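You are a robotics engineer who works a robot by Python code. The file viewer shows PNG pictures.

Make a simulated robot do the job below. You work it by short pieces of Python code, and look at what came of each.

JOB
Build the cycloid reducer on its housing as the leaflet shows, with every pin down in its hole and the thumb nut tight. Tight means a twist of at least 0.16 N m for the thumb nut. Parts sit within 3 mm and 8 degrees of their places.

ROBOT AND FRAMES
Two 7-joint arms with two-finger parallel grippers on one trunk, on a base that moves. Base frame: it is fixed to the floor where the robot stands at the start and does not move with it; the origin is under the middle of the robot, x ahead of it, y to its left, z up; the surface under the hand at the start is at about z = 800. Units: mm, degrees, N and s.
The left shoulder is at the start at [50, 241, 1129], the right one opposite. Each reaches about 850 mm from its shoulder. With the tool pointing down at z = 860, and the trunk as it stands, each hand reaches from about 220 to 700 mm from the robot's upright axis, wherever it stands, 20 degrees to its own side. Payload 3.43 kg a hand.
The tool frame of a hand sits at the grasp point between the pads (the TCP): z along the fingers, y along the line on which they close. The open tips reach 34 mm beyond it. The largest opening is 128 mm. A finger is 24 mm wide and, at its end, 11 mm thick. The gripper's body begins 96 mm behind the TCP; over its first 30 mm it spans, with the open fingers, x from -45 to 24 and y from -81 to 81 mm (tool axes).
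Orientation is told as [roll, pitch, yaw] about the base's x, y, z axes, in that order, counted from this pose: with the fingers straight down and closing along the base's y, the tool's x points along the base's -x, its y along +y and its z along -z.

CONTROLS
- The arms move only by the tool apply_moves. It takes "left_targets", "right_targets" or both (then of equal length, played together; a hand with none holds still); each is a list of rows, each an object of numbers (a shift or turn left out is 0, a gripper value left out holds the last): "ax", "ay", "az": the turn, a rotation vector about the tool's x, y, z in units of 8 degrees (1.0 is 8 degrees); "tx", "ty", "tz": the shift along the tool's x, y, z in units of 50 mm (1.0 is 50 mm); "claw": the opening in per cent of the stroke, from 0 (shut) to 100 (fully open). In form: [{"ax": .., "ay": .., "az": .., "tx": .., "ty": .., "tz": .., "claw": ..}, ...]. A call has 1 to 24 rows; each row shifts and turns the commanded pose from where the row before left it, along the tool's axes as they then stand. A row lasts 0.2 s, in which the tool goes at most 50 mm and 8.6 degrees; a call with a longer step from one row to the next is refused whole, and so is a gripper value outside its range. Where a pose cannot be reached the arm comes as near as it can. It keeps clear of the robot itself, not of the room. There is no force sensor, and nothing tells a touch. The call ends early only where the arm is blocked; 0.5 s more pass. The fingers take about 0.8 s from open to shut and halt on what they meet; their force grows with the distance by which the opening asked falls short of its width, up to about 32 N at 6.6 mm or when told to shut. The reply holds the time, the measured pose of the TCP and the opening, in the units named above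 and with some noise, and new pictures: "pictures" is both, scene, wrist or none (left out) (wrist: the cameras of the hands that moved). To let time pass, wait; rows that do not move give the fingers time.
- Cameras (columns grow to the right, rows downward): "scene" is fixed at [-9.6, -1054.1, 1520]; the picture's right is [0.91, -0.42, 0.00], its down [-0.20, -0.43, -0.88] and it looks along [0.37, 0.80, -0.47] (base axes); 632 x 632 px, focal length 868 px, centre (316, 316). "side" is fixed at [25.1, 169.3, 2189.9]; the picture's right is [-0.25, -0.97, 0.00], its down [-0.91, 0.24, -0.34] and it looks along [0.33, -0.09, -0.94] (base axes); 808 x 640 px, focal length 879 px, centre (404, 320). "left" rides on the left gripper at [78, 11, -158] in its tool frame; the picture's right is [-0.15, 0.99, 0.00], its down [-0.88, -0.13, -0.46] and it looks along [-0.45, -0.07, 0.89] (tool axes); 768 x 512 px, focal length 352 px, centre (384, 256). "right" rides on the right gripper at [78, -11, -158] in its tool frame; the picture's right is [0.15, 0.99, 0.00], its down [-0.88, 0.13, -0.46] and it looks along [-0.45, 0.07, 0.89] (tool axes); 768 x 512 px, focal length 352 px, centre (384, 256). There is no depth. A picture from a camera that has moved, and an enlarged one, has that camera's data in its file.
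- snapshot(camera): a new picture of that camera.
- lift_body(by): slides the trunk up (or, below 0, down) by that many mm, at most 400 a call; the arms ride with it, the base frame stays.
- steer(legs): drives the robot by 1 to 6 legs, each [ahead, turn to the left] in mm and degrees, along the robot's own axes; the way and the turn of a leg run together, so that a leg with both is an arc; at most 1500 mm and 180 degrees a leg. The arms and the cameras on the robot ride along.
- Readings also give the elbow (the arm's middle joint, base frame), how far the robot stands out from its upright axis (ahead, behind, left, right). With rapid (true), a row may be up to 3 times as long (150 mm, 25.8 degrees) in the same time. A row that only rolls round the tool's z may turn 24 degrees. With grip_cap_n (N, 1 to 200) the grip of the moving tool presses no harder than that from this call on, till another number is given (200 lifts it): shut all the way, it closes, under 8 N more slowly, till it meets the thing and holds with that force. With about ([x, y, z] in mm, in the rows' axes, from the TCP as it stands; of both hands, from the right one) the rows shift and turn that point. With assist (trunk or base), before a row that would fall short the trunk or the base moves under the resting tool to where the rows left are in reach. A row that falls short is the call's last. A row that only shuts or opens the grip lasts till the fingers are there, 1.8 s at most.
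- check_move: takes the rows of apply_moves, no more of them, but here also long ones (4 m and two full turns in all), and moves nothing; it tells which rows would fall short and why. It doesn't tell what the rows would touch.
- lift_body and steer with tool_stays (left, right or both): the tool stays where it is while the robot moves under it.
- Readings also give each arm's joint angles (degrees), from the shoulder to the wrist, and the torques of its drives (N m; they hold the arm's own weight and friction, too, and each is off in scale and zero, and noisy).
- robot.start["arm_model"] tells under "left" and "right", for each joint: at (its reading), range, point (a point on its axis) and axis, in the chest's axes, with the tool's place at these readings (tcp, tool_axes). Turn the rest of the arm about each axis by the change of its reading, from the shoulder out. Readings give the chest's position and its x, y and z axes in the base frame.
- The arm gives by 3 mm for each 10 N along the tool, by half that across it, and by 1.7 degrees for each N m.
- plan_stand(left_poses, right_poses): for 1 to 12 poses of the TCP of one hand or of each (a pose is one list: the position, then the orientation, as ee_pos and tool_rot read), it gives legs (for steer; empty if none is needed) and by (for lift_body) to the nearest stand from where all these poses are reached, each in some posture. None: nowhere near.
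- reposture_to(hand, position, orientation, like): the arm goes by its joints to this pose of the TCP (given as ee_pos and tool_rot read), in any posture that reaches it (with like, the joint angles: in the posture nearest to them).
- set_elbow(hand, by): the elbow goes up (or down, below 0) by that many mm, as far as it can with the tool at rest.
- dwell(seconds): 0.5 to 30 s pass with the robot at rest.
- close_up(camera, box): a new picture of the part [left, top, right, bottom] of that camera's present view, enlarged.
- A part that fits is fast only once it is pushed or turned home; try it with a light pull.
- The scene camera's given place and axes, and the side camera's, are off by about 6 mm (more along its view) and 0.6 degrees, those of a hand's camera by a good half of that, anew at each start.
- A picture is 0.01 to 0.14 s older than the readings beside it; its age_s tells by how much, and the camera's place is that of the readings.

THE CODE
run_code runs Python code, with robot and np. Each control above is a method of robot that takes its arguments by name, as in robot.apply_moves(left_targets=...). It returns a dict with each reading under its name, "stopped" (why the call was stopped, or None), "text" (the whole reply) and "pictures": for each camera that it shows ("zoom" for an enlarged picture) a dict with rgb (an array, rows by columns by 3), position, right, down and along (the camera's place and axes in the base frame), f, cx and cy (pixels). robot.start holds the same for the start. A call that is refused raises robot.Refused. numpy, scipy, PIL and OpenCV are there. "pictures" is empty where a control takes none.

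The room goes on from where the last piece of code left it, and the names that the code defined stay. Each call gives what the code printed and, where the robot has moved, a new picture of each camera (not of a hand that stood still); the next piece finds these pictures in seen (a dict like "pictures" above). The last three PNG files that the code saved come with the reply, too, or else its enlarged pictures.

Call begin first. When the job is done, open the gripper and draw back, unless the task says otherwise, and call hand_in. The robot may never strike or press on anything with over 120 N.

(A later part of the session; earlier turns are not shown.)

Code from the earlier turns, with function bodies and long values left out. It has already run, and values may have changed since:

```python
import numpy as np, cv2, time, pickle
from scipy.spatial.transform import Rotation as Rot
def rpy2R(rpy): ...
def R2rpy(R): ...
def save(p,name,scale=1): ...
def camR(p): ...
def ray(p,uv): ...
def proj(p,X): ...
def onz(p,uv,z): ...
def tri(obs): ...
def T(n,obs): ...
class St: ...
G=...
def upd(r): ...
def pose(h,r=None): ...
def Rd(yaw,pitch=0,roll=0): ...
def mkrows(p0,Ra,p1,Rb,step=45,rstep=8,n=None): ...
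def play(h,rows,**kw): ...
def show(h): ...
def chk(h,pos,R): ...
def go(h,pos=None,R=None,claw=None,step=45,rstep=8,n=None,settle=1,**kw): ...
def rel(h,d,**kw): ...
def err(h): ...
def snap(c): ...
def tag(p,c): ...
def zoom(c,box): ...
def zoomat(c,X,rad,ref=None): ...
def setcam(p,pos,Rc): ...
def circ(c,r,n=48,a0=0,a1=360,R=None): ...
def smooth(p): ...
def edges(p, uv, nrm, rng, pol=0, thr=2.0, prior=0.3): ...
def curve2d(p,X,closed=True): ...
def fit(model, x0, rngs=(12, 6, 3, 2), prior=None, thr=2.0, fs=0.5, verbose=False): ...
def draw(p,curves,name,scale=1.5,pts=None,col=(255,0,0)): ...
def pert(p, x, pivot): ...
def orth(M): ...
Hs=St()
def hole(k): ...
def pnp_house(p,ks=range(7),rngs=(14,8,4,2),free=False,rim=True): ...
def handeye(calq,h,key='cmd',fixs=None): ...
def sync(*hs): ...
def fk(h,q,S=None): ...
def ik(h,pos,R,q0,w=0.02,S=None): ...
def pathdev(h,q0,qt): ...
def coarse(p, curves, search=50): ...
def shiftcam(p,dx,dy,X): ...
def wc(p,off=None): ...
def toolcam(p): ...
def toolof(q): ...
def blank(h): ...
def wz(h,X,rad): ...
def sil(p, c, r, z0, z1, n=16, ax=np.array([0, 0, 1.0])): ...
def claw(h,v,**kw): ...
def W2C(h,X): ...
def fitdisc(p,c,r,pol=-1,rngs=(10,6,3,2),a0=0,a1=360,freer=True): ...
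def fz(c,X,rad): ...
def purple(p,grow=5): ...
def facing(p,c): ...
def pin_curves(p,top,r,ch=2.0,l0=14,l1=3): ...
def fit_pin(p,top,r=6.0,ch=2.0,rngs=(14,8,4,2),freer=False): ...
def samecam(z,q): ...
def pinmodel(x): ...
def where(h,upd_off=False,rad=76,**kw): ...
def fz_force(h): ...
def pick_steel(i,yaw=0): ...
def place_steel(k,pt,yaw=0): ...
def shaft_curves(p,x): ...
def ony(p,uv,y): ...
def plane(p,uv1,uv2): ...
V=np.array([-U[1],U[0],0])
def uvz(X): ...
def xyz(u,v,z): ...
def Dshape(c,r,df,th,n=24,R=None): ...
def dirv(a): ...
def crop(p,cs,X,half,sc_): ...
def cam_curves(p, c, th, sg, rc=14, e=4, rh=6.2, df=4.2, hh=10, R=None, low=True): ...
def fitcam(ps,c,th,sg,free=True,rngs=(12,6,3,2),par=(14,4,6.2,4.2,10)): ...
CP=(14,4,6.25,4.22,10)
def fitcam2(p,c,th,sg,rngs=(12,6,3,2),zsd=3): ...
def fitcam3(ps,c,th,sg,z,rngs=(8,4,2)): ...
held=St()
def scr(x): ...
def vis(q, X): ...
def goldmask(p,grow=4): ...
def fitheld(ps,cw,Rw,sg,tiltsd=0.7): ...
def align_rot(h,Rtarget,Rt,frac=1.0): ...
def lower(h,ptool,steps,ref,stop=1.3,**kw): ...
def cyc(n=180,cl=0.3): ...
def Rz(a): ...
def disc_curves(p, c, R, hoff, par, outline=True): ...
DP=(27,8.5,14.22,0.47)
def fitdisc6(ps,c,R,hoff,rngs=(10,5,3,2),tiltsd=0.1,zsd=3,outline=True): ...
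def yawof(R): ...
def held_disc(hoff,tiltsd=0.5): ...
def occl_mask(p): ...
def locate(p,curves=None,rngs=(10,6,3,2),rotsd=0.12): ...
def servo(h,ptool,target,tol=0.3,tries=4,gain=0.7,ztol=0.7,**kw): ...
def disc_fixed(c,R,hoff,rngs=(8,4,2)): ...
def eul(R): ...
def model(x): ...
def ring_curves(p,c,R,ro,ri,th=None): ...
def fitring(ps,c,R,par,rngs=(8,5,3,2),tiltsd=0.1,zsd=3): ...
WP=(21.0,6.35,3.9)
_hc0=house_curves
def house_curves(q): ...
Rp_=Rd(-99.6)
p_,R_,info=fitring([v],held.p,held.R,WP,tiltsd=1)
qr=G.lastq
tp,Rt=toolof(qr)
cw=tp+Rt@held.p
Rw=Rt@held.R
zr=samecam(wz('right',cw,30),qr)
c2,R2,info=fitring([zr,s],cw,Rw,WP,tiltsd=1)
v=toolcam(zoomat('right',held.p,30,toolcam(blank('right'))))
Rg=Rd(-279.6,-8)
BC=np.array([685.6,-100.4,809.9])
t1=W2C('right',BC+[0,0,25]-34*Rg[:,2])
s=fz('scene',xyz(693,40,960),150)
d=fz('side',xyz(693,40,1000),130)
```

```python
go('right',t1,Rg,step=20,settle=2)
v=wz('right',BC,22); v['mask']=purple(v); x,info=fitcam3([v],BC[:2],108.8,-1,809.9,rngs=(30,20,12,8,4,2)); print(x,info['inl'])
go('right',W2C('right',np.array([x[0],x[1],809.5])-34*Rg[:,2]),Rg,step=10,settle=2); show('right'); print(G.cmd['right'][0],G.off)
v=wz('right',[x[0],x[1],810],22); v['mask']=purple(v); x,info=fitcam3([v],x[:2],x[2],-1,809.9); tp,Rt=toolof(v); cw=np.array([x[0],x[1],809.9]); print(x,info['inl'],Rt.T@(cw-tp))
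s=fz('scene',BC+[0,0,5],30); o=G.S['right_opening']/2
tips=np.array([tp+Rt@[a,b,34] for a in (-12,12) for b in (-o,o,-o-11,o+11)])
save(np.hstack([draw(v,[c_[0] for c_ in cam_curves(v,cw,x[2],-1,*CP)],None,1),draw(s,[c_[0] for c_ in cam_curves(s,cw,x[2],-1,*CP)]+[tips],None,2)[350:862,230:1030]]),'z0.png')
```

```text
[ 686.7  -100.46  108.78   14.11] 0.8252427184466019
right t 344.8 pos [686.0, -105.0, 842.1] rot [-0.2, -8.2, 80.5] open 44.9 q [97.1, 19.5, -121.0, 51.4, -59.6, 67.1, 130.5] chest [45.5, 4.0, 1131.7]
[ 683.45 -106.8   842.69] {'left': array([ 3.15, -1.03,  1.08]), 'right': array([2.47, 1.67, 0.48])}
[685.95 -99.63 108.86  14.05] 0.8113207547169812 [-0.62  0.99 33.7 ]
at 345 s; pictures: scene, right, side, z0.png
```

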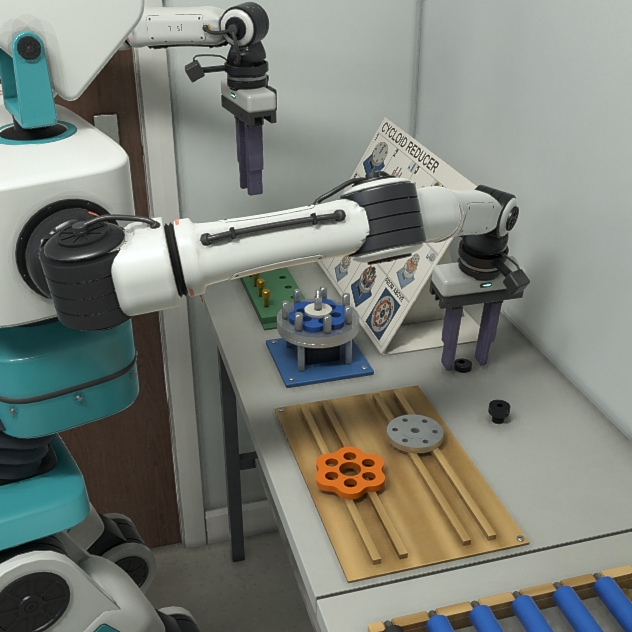

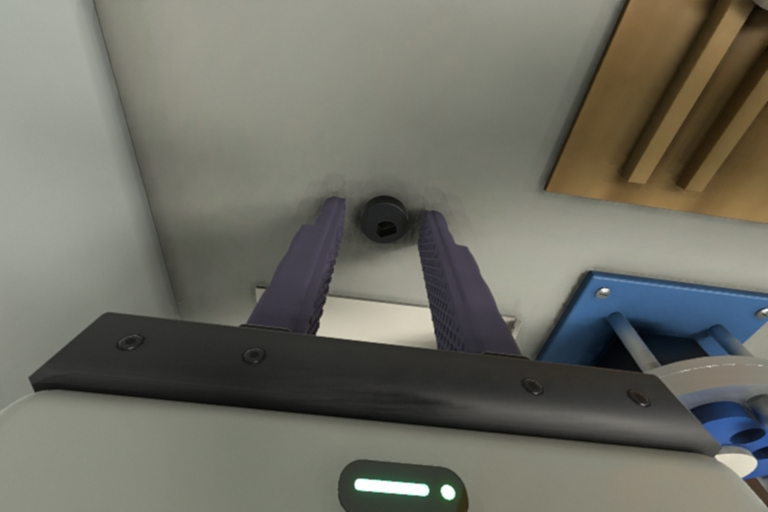

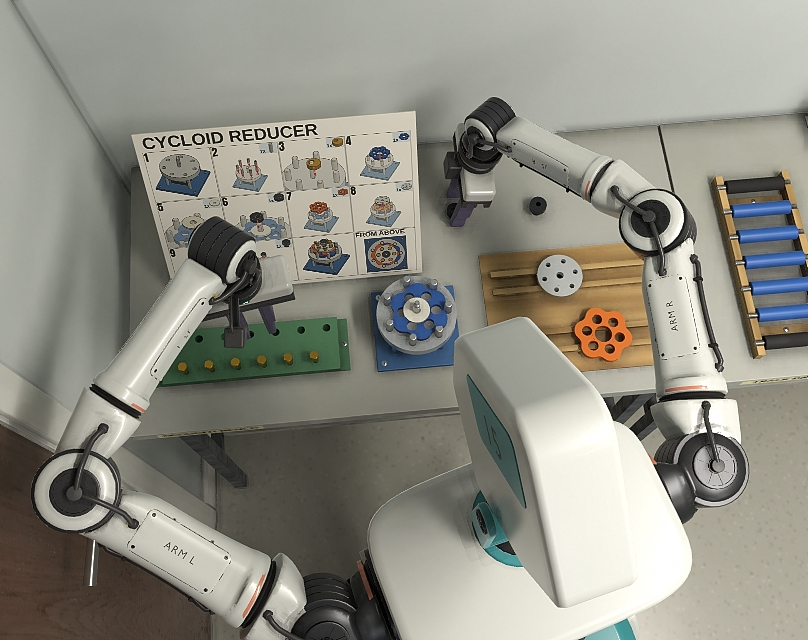

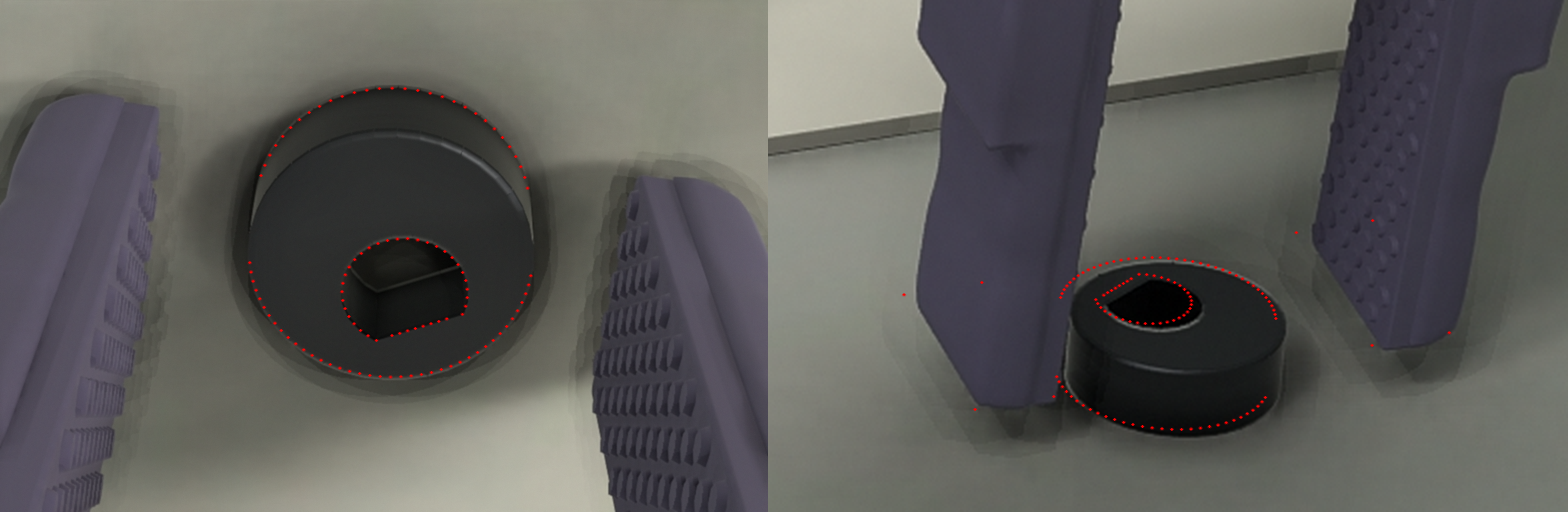

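```python
go('right',W2C('right',np.array([x[0],x[1],803.2])-34*Rg[:,2]),Rg,step=4,settle=2)
v=wz('right',cw,22); v['mask']=purple(v); x,info=fitcam3([v],x[:2],x[2],-1,809.9); tp,Rt=toolof(v); cw=np.array([x[0],x[1],809.9]); d_=Rt.T@(cw-tp); print(x,info['inl'],d_)
if abs(d_[1])>0.6: rel('right',Rt[:,1]*d_[1]*0.8,settle=2)
print(claw('right',0))
v=wz('right',cw,22); v['mask']=purple(v); x,info=fitcam3([v],x[:2],x[2],-1,809.9); tp,Rt=toolof(v); cw=np.array([x[0],x[1],809.9])
held.p=Rt.T@(cw-tp); held.R=Rt.T@Rz(x[2]); print(x,info['inl'],held.p)
held.outline=circ([0,0,0],14,48); held.th=10
rel('right',[0,0,15],step=8); go('right',xyz(650,-60,900)); go('right',[570,-170,1000])
Rp_=Rz(Hs.th)@held.R.T; print(R2rpy(Rp_)); held.hb=held.p+held.R@np.array([4,0,-10.])
go('right',[530,-100,1010],Rz(75)@Rg); 
go('right',W2C('right',Hs.c+[0,0,90])-Rp_@held.hb,Rp_); go('right',W2C('right',Hs.c+[0,0,58])-Rp_@held.hb,Rp_,settle=2); show('right')
tp,Rt,info=where('right',True); print(G.off,info['inl'],info['n'],R2rpy(Rt)); qr=G.lastq
cw=tp+Rt@held.p; Rw=Rt@held.R
zr=samecam(wz('right',cw,22),qr); s=fz('scene',cw-[0,0,15],30)
for p in (zr,s): p['mask']=purple(p,3)
x,R,info=fitheld([zr,s],cw,Rw,-1); print(x[:3]-cw,x[3:],info['inl'],'hole bottom',x[:3]+R@[4,0,-10]-Hs.c,'euler',eul(R))
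ims=[draw(p,[c_[0] for c_ in cam_curves(p,x[:3],0,-1,*CP,R=R)]+list(Dshape(Hs.c+[0,0,35.6],6,4,Hs.th)),None,k) for p,k in ((zr,1),(s,2))]
save(np.hstack([ims[0],ims[1][300:812,230:1030]]),'z0.png')
```

```text
[686.08 -99.82 108.82  14.04] 0.8037383177570093 [-0.68 -0.07 27.35]
26.7
[685.79 -99.72 108.47  14.05] 0.8602150537634409 [-0.73  0.22 27.35]
[  -0.2    -8.2  -127.57]
right t 356.0 pos [496.9, 28.4, 971.0] rot [-0.4, -8.2, -127.4] open 26.7 q [108.2, 10.2, -101.6, 80.5, -67.6, 92.6, 21.9] chest [45.3, 4.1, 1131.4]
{'left': array([ 3.15, -1.03,  1.08]), 'right': array([ 1.81,  0.6 , -0.51])} 0.7441441441441441 555 [  -0.26   -7.99 -127.29]
[0.32 0.63 1.63] [ 0.27  0.89 -0.01 14.24  6.57] 0.6201117318435754 hole bottom [-0.41 -0.28 58.6 ] euler [ -0.88   0.34 -99.35]
at 356 s; pictures: scene, right, side, z0.png
```

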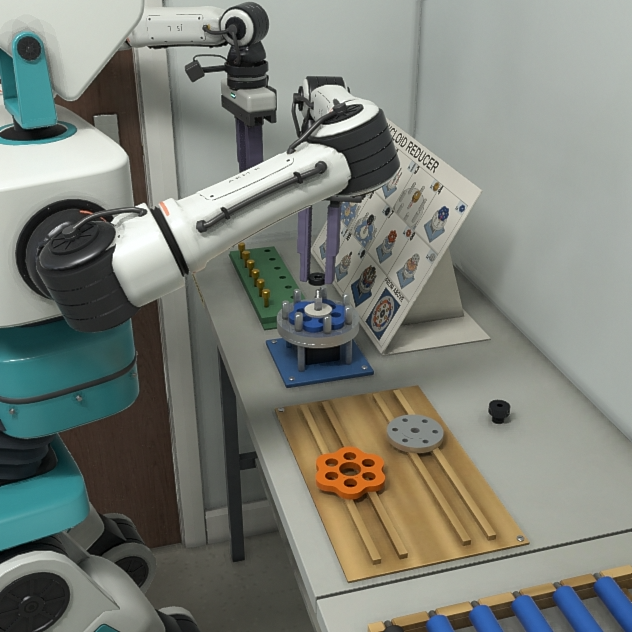

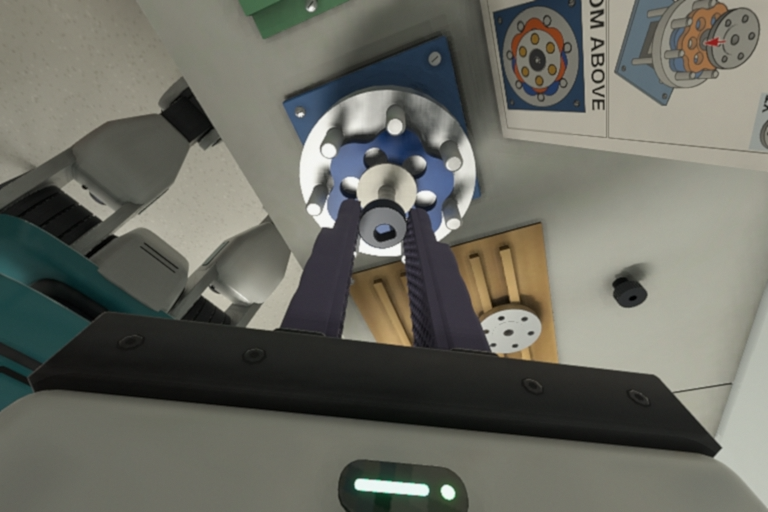

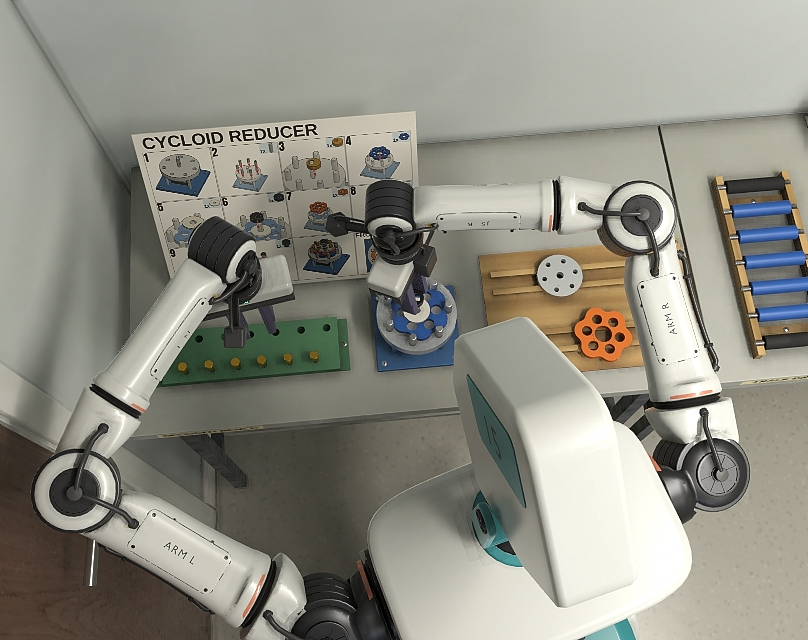

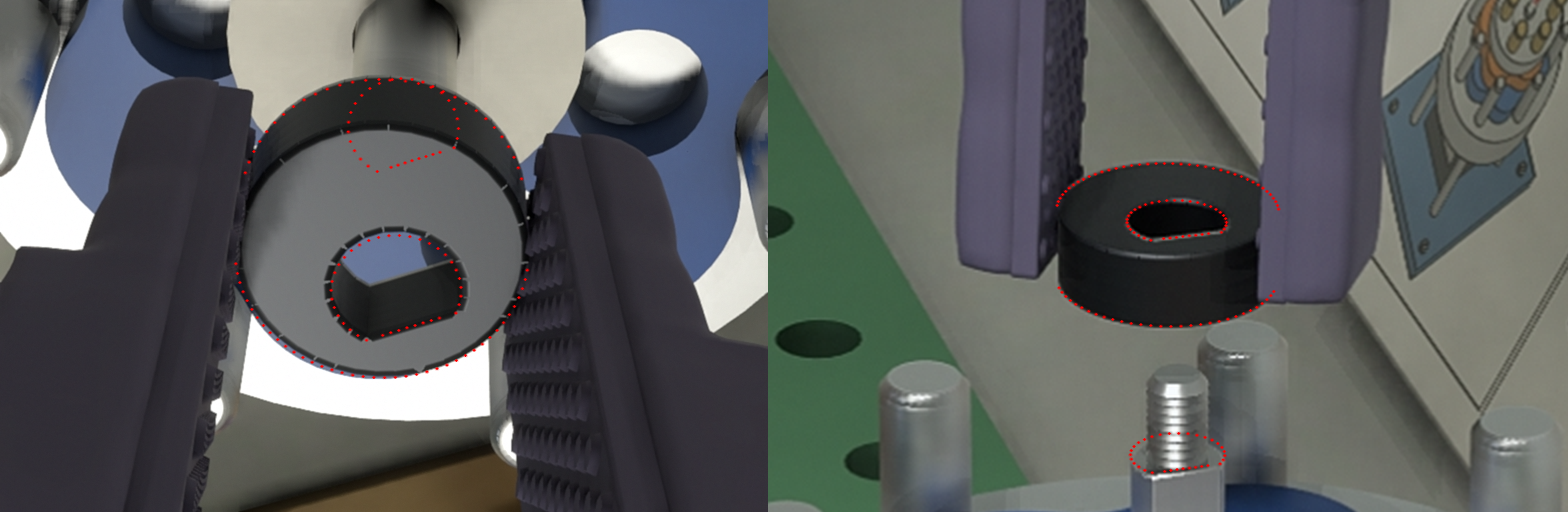

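```python
held.p=Rt.T@(x[:3]-tp); held.hb=held.p+held.R@np.array([4,0,-10.])
_hc1=house_curves
def house_curves(q):
    out=_hc1(q)
    if Hs.washer: out.append((circ(Hs.c+[0,0,14],21,60),True,0))
    return out
Hs.washer=True
tp,Rt,info=where('right',True); print(G.off,info['inl'],eul(Rt@held.R))
Rn=align_rot('right',Rz(Hs.th),Rt,0.6)
go('right',W2C('right',Hs.c+[0,0,51]+0.4*dirv(Hs.th))-Rn@held.hb,Rn,step=8,settle=2)
servo('right',held.hb,Hs.c+[0,0,51]+0.4*dirv(Hs.th),tol=0.5)
ok,b,lag=lower('right',held.hb,[4,4,4.5],Hs.c,stop=1.6)
def camcheck(sg):
    qr=G.lastq; tp,Rt=toolof(qr); cw=tp+Rt@held.p; Rw=Rt@held.R
    zr=samecam(wz('right',cw,22),qr); s=fz('scene',cw-[0,0,15],30)
    for p in (zr,s): p['mask']=purple(p,3)
    x,R,info=fitheld([zr,s],cw,Rw,sg); print('joint',x[:3]-cw,x[3:],info['inl'],'hole bottom',x[:3]+R@[-4*sg,0,-10]-Hs.c,'euler',eul(R))
    xt,info=fit(lambda y:[(zr,circ(Hs.c+[y[0],y[1],47.3],y[2],30),True,0)],[0,0,3.0],(8,4,2)); print('thread top seen at',xt,info['inl'])
    ims=[draw(p,[c_[0] for c_ in cam_curves(p,x[:3],0,sg,*CP,R=R)]+[circ(Hs.c+[0,0,47.3],3,20)],None,k) for p,k in ((zr,1),(s,2))]
    save(np.hstack([ims[0],ims[1][300:812,230:1030]]),'z0.png')
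camcheck(-1)
```

```text
{'left': array([ 3.15, -1.03,  1.08]), 'right': array([ 1.83,  0.6 , -0.49])} 0.7606112054329371 [  0.04   0.19 -99.33]
  rot fix [-0.11  0.04 -0.17]
  servo err [-0.09 -0.21  0.05] 0.78 tilt [  -0.24   -8.03 -127.28]
  at [-0.07 -0.06 46.79] lag [-0.11  0.13 -0.16] 0.77 [14.87, 1.86, 5.38, -1.69]
  at [ 0.17 -0.26 42.3 ] lag [ 0.17 -0.07 -0.65] 0.78 [15.27, 1.97, 5.88, -1.12]
  at [ 0.43 -0.14 38.18] lag [ 0.4   0.04 -0.27] 0.78 [14.98, 1.62, 5.75, -1.32]
joint [ 0.05 -0.05 -0.22] [ 0.6   0.09 -0.1  14.06  6.44] 0.7252747252747253 hole bottom [ 0.45 -0.09 37.92] euler [ -0.15   0.75 -99.42]
thread top seen at [-0.13  0.03  3.04] 1.0
at 359 s; pictures: scene, right, side, z0.png
```

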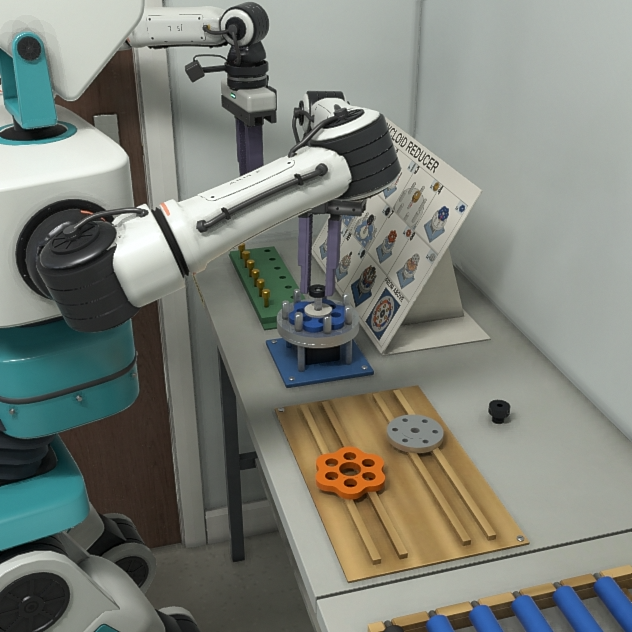

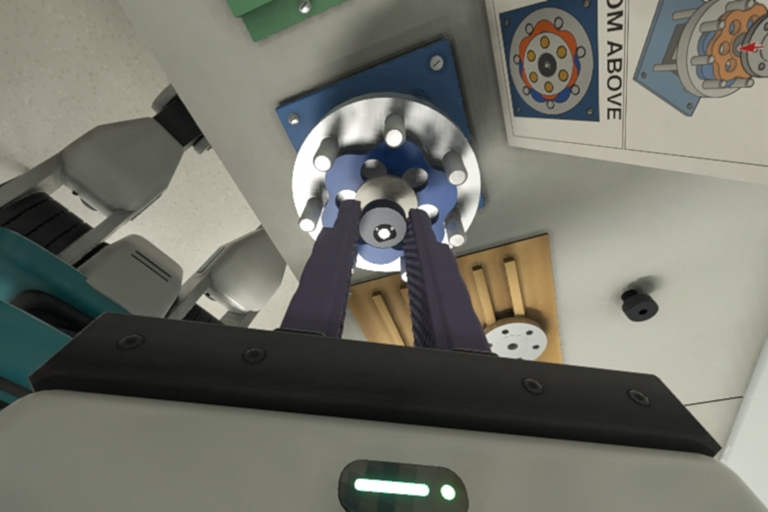

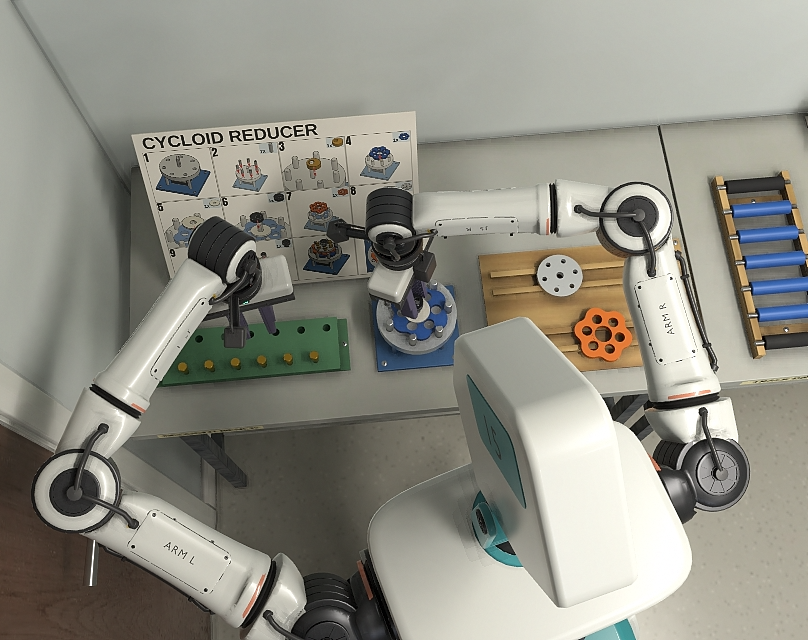

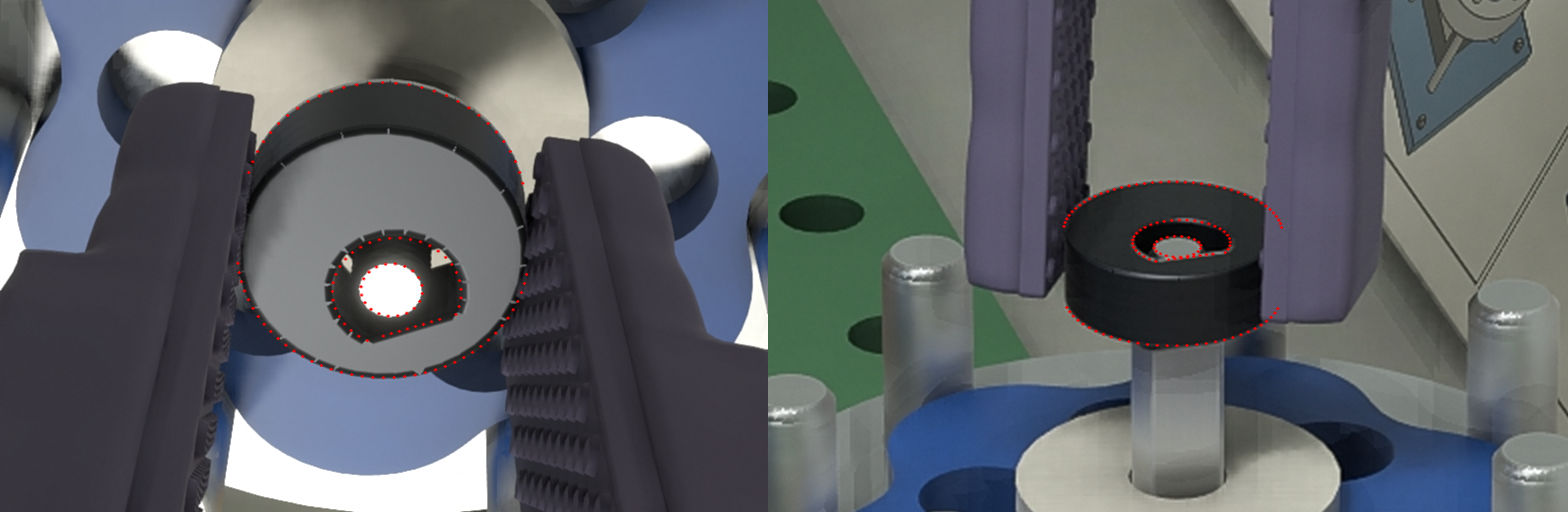

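```python
servo('right',held.hb,Hs.c+[-0.1,0,37.5],tol=0.3)
ok,b,lag=lower('right',held.hb,[1.5,1.5,1.5,3,5,5,4,1.5,1.2,1.2],Hs.c,stop=1.5)
camcheck(-1)
```

```text
servo err [-0.52  0.15 -0.67] 0.77 tilt [  -0.24   -8.02 -127.28]
  servo err [-0.49  0.13 -0.58] 0.78 tilt [  -0.26   -8.02 -127.26]
  servo err [ 0.43 -0.27  0.67] 0.77 tilt [  -0.27   -8.03 -127.24]
  servo err [-0.43  0.12 -0.22] 0.77 tilt [  -0.24   -8.05 -127.28]
  at [ 0.62 -0.16 36.11] lag [ 0.29 -0.03 -0.11] 0.77 [14.44, 0.6, 5.83, -1.63]
  at [ 0.61 -0.11 34.89] lag [0.28 0.02 0.17] 0.77 [14.65, 1.48, 5.7, -1.35]
  at [ 0.15 -0.12 33.84] lag [-0.12  0.02  0.61] 0.78 [14.05, 1.16, 5.37, -1.91]
  at [ 0.06 -0.18 29.52] lag [-0.26 -0.08 -0.7 ] 0.76 [14.77, 2.01, 5.52, -1.46]
  at [ 0.02 -0.18 25.2 ] lag [-0.27 -0.07 -0.02] 0.76 [14.86, 1.62, 5.71, -0.83]
  at [ 0.03 -0.03 19.77] lag [-0.28  0.1  -0.45] 0.78 [15.05, 1.36, 5.57, -1.14]
  at [ 0.08 -0.12 16.03] lag [-0.24 -0.02 -0.19] 0.78 [14.3, 1.09, 5.89, -1.77]
  at [ 0.1  -0.06 14.82] lag [-0.22  0.05  0.11] 0.79 [14.67, 1.03, 5.83, -1.49]
  at [ 0.07 -0.04 14.26] lag [-0.26  0.08  0.75] 0.79 [14.13, 0.64, 5.44, -1.33]
  at [ 0.1  -0.02 14.27] lag [-0.27  0.15  1.94] 0.79 [13.02, 0.6, 4.45, -0.96]
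joint [ 0.15  0.12 -0.26] [ 0.26  0.47 -5.03 14.15  6.63] 0.7530120481927711 hole bottom [-0.17  0.22 13.99] euler [  -0.4     0.25 -104.34]
thread top seen at [-0.05  0.06  3.02] 1.0
at 368 s; pictures: scene, right, side, z0.png
```

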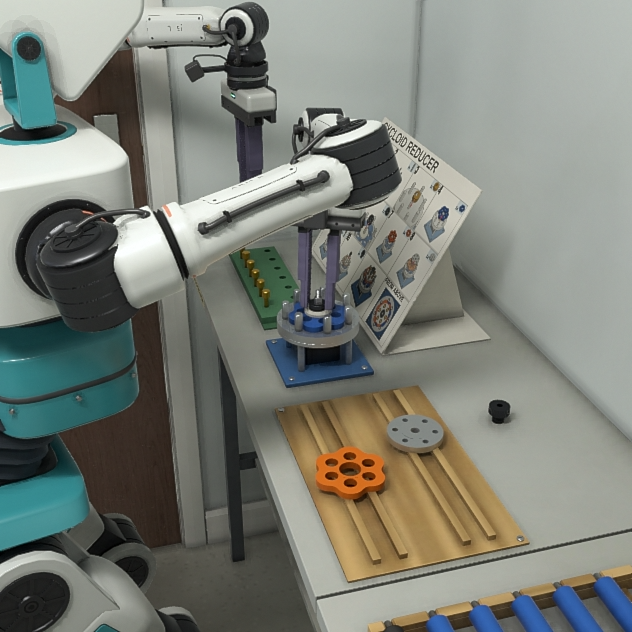

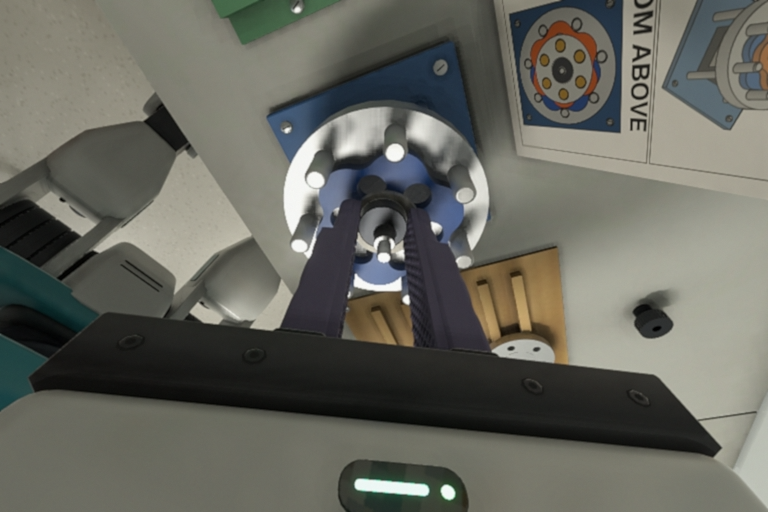

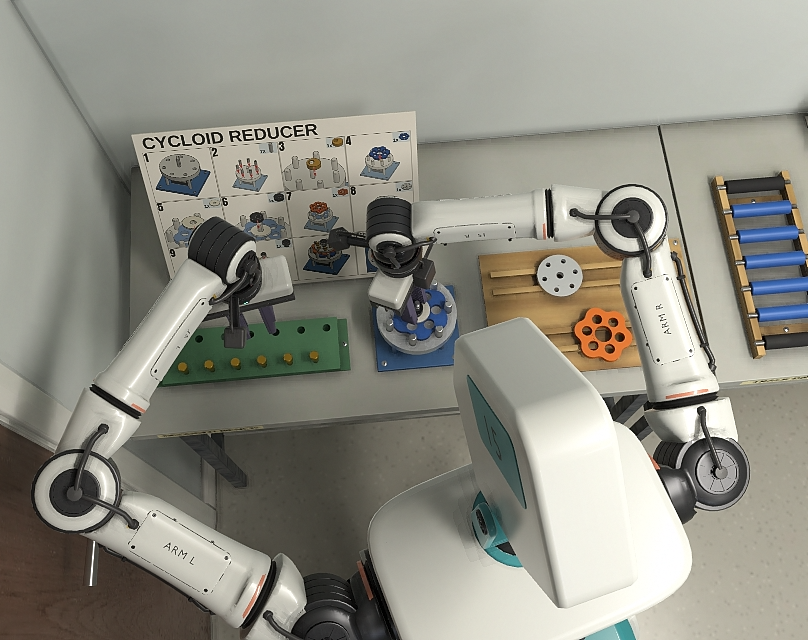

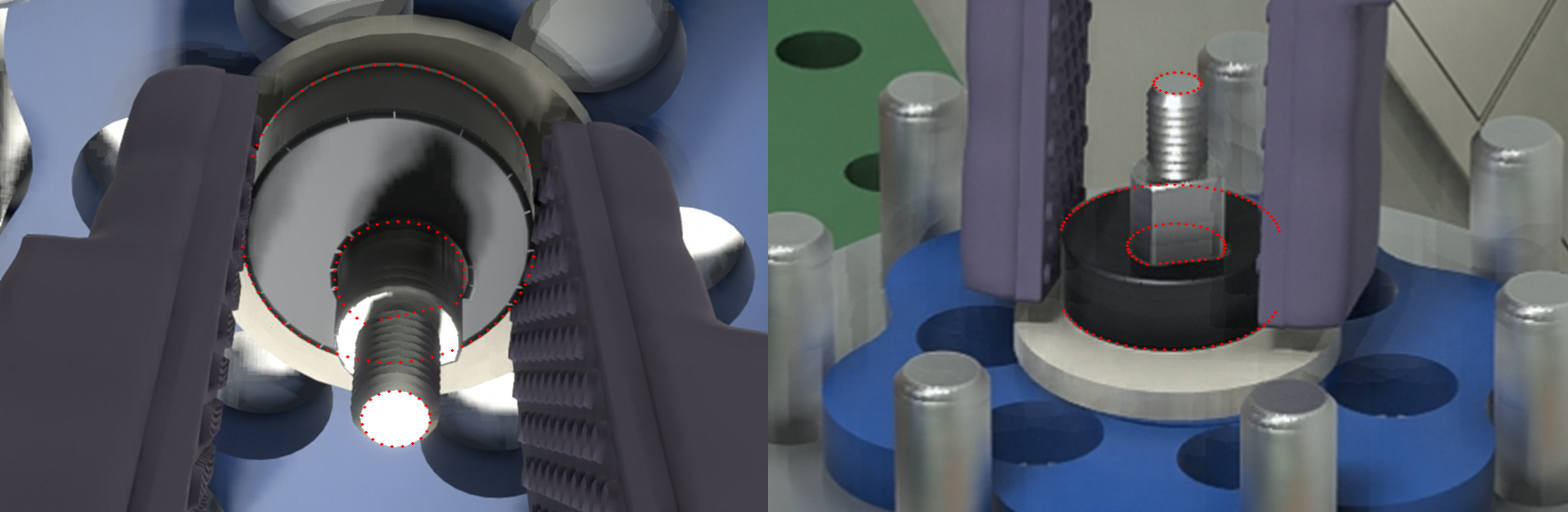

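```python
rel('right',[0,0,1.7]); print(claw('right',27)); rel('right',[0,0,30],step=10); rel('right',[0,0,70]); held.outline=None
s=fz('scene',Hs.c+[0,0,20],40); d=fz('side',Hs.c+[0,0,20],60)
go('right',[450,-200,1000],Rd(-105),claw=79); OD=np.array([400.5,-270,822.3])
go('right',W2C('right',[*(OD+14.5*dirv(-105))[:2],900]),settle=2); show('right')
v=wz('right',OD,60); v['mask']=purple(v)
best=max(((fitdisc6([v],OD,Rz(a),30,rngs=(20,12,6,3,2))) for a in (-80,-70,-90)),key=lambda r:r[2]['inl']); cO,RO,info=best; print(cO,yawof(RO),info['inl'])
bc=Hs.c-4*dirv(Hs.th)+[0,0,24]
d=fz('side',Hs.c+[0,0,20],60)
save(np.hstack([draw(v,[c_[0] for c_ in disc_curves(v,cO,RO,30,DP)],None,1),draw(d,[c_[0] for c_ in cam_curves(d,bc,Hs.th,-1,*CP)],None,1)[60:572]]),'z0.png')
```

```text
34.6
right t 374.9 pos [396.7, -282.6, 897.3] rot [0.3, -0.3, -104.7] open 101.4 q [103.4, 82.4, -103.9, 133.5, -89.4, 88.4, -17.4] chest [44.7, 4.0, 1133.5]
[ 400.23 -274.56  824.5 ] -86.5584644800856 0.9835164835164835
at 375 s; pictures: scene, right, side, z0.png
```

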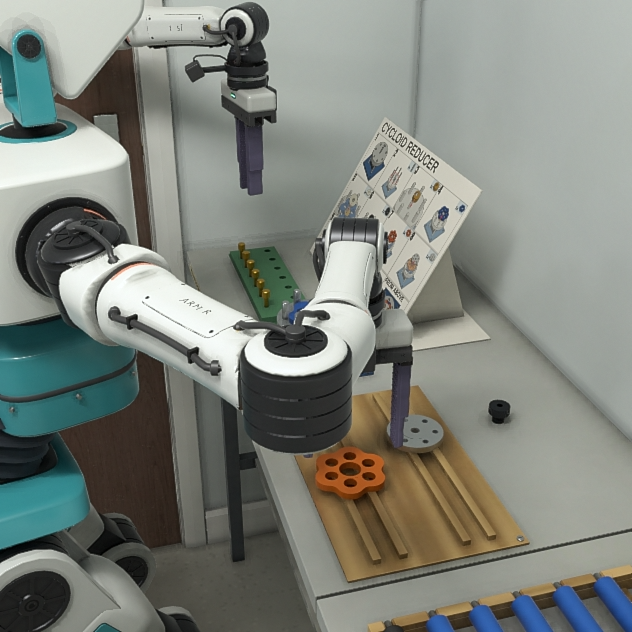

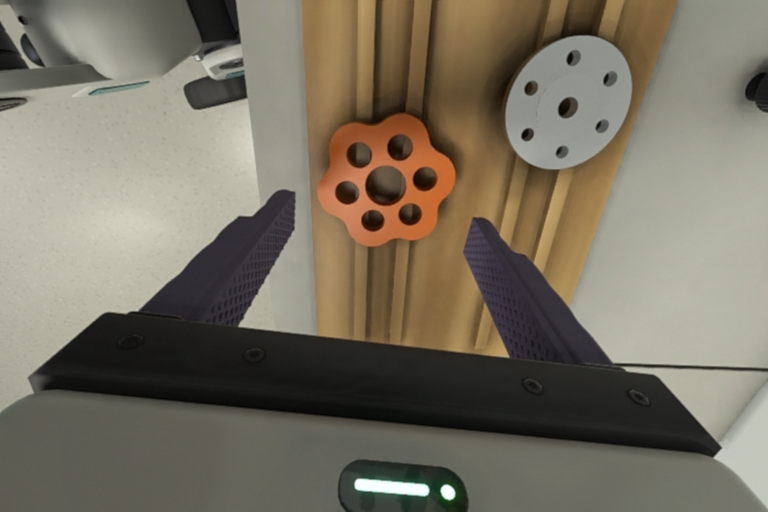

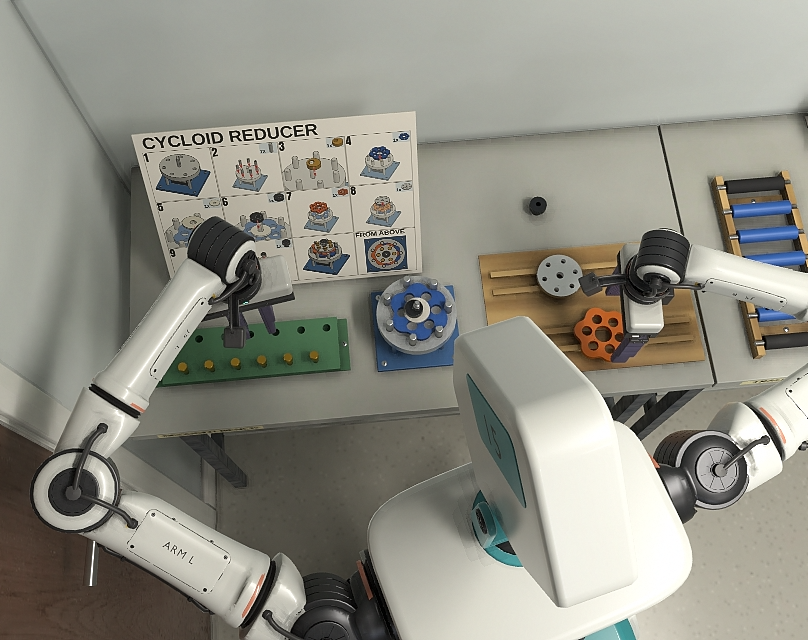

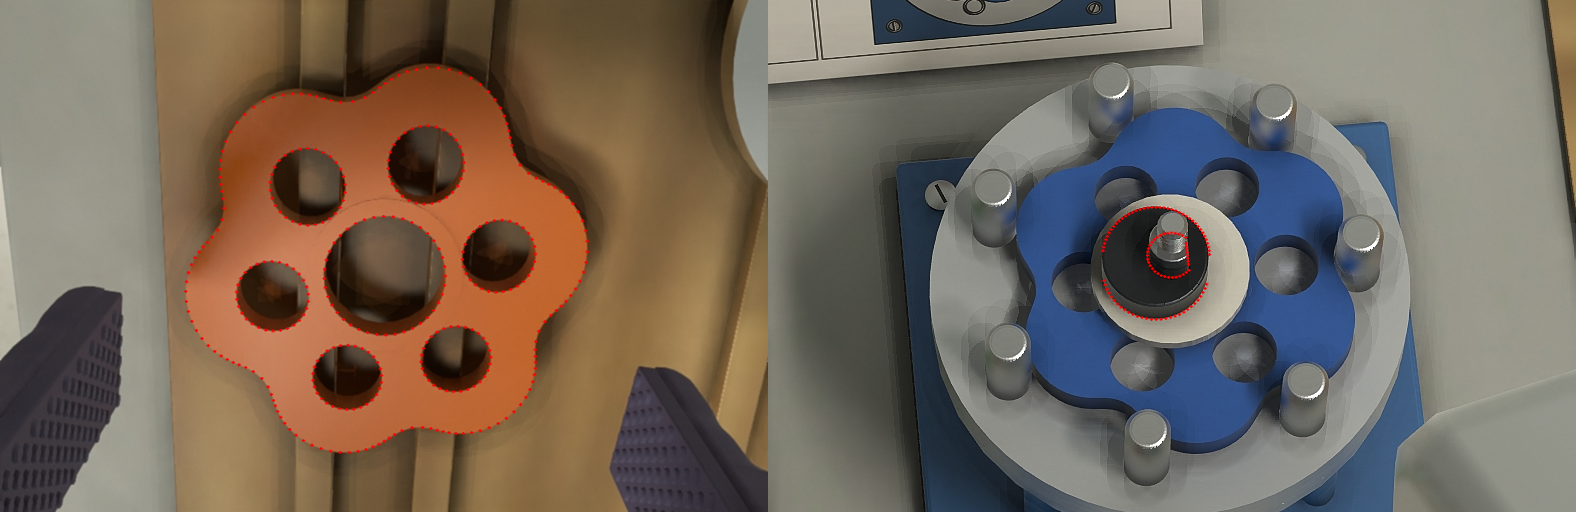

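```python
yw=yawof(RO)-30
go('right',W2C('right',cO+14.5*dirv(yw)+[0,0,34+12]),Rd(yw),step=20,settle=2)
v=wz('right',cO,56); v['mask']=purple(v); cO,RO,info=fitdisc6([v],cO,RO,30); tp,Rt=toolof(v); yw=yawof(RO)-30; print(cO,yw,info['inl'],Rt.T@(cO-tp))
go('right',W2C('right',cO+14.5*dirv(yw)+[0,0,34-8.3]),Rd(yw),step=8,settle=2); show('right')
for i in range(2):
    v=wz('right',cO,56); v['mask']=purple(v); cO,RO,info=fitdisc6([v],cO,RO,30); tp,Rt=toolof(v); d_=Rt.T@(cO-tp); print(cO,yawof(RO)-30-R2rpy(Rt)[2],info['inl'],d_)
    e=d_-[14.5,0,25.7]
    if np.linalg.norm(e)<0.7 or i==1: break
    rel('right',Rt@e*0.8,settle=2)
print(claw('right',0))
held.p=d_*[1,0,1]; held.R=Rt.T@RO
v=held_disc(30)
rel('right',[0,0,15],step=5,settle=2); v=held_disc(30,2)
robot.dwell(seconds=2); v=held_disc(30,2)
save(draw(v,[c_[0] for c_ in disc_curves(v,held.p,held.R,30,DP)],None,1),'z0.png')
```

```text
[ 399.97 -275.02  823.33] -116.50819319231448 0.9587912087912088 [14.14  0.14 47.12]
right t 376.9 pos [394.4, -286.7, 847.8] rot [-0.1, -0.2, -116.1] open 101.4 q [96.3, 82.6, -107.7, 132.7, -97.1, 81.3, -6.2] chest [44.6, 3.9, 1133.5]
[ 399.71 -274.51  822.88] -0.4456474205593963 0.953168044077135 [14.93 -0.31 26.1 ]
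85.5
held [15.41  0.14 25.98] moved [ 0.48  0.14 -0.12] [-0.11  0.04 -0.12] 0.94
held [15.37  0.15 26.03] moved [-0.04  0.01  0.06] [-0.03 -0.01 -0.  ] 0.93
held [15.38  0.15 26.03] moved [ 0. -0. -0.] [-0.01  0.   -0.  ] 0.94
at 382 s; pictures: scene, right, side, z0.png
```

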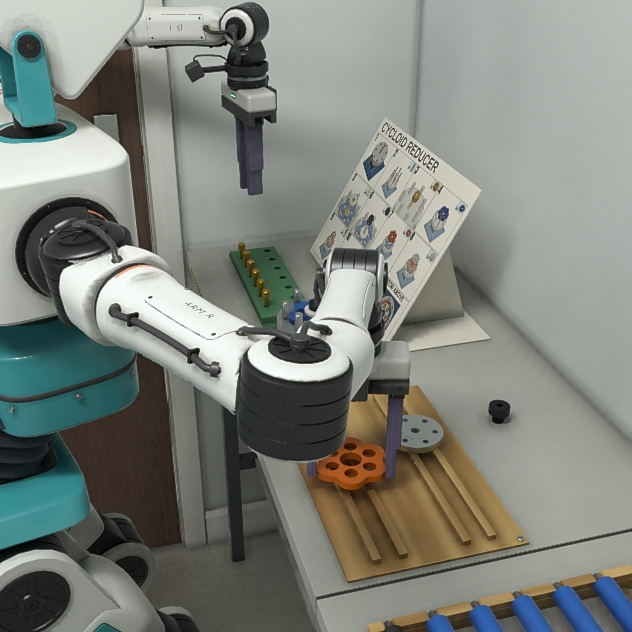

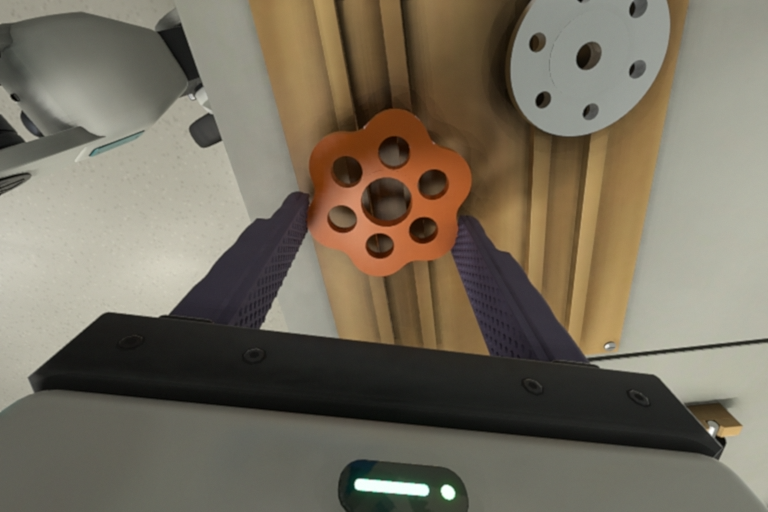

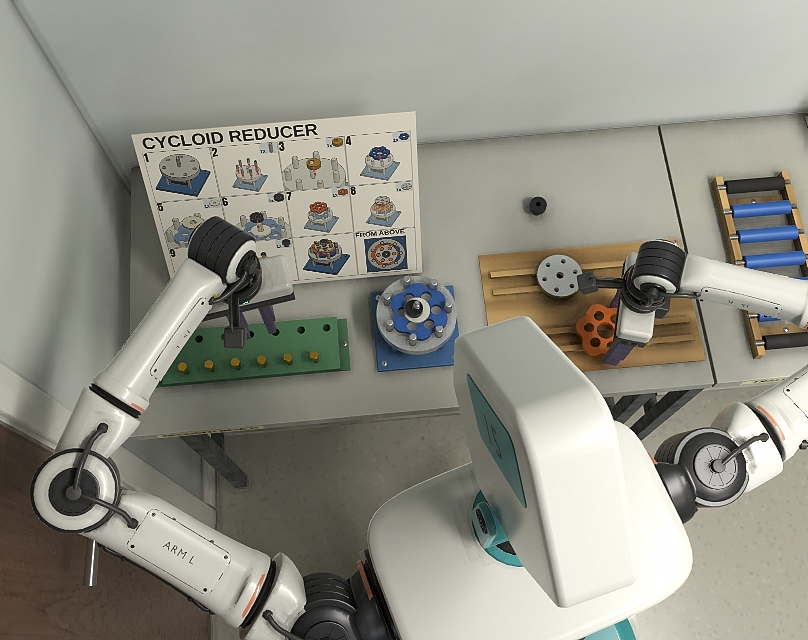

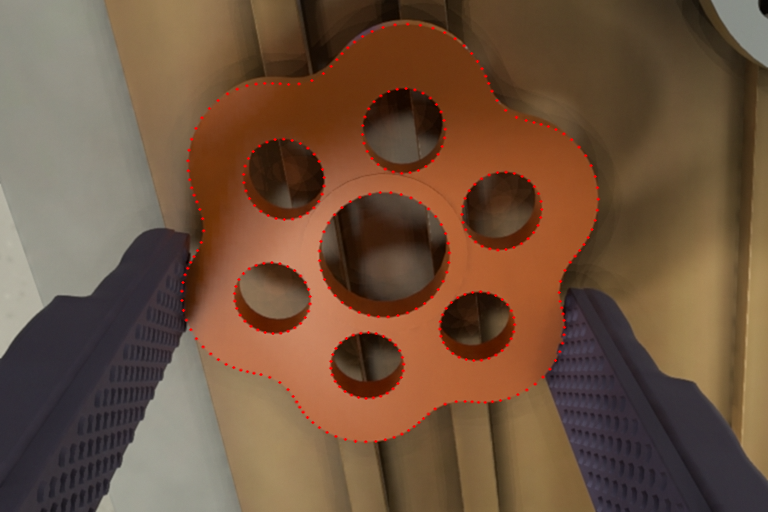

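```python
held.outline=cyc(72,0.47)[0]; held.th=9.3
cT=Hs.c-4*dirv(Hs.th); RT=Rz(Hs.th+30)
Rp_=RT@held.R.T; print(R2rpy(Rp_))
rel('right',[0,0,130]); go('right',W2C('right',cT+[0,0,95])-Rp_@held.p,Rp_); go('right',W2C('right',cT+[0,0,65])-Rp_@held.p,Rp_,settle=2); show('right')
v=held_disc(30,2)
tp,Rt,info=where('right',True); print(G.off,info['inl'],info['n'],R2rpy(Rt)); cw=tp+Rt@held.p; Rw=Rt@held.R; print('own',cw-cT,eul(Rw))
c,R,info=disc_fixed(cw,Rw,30); print('fixed',c-cT,eul(R),info['inl'])
def fix_rot(R,RT,frac=0.8):
    rv=Rot.from_matrix(RT@R.T).as_rotvec()*frac; return Rot.from_rotvec(rv).as_matrix()@G.cmd['right'][1]
def move_part(h,d,Rn=None,**kw):
    p0,Ra=G.cmd[h]; Rn=Ra if Rn is None else Rn
    go(h,p0+Ra@held.p+d-Rn@held.p,Rn,**kw)
move_part('right',cT+[0,0,41]-c,fix_rot(R,RT),step=8,settle=2)
c=cT+[0,0,41]
for i in range(4):
    c,R,info=disc_fixed(c,R,30); e=cT+[0,0,40]-c; print('fixed',c-cT,eul(R),info['inl'])
    if np.linalg.norm(e[:2])<0.35 or i==3: break
    rel('right',e*0.7,settle=2)
tp,Rt,info=where('right',True); print('own',tp+Rt@held.p-cT,eul(Rt@held.R),info['inl'])
s,d=G.lasts
save(np.hstack([draw(p,[c_[0] for c_ in disc_curves(p,c,R,30,DP)],None,1)[:632] for p in (s,d)]),'z0.png')
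```

```text
[ -0.21  -0.16 -99.28]
right t 385.5 pos [492.3, 9.5, 967.4] rot [-0.2, -0.1, -99.2] open 85.5 q [106.4, 19.8, -97.8, 93.8, -74.6, 87.0, -1.3] chest [44.4, 3.8, 1133.2]
held [15.31  0.14 26.19] moved [-0.07 -0.01  0.16] [ 0.1  -0.16 -0.  ] 0.93
{'left': array([ 3.15, -1.03,  1.08]), 'right': array([ 2.8 ,  1.46, -0.77])} 0.9473684210526315 190 [  0.21  -0.51 -99.16]
own [ 0.41  0.49 64.81] [  0.03  -0.61 -69.48]
fixed [ 0.69  0.03 64.77] [  0.08   0.02 -69.48] 0.9340974212034384
fixed [-0.46 -0.39 41.15] [  0.14   0.02 -69.46] 0.9387755102040817
fixed [-0.18  0.2  40.56] [  0.13   0.02 -69.47] 0.9420289855072463
own [-0.34  0.74 41.74] [ -0.08  -1.05 -69.46] 0.7087719298245614
at 388 s; pictures: scene, right, side, z0.png
```

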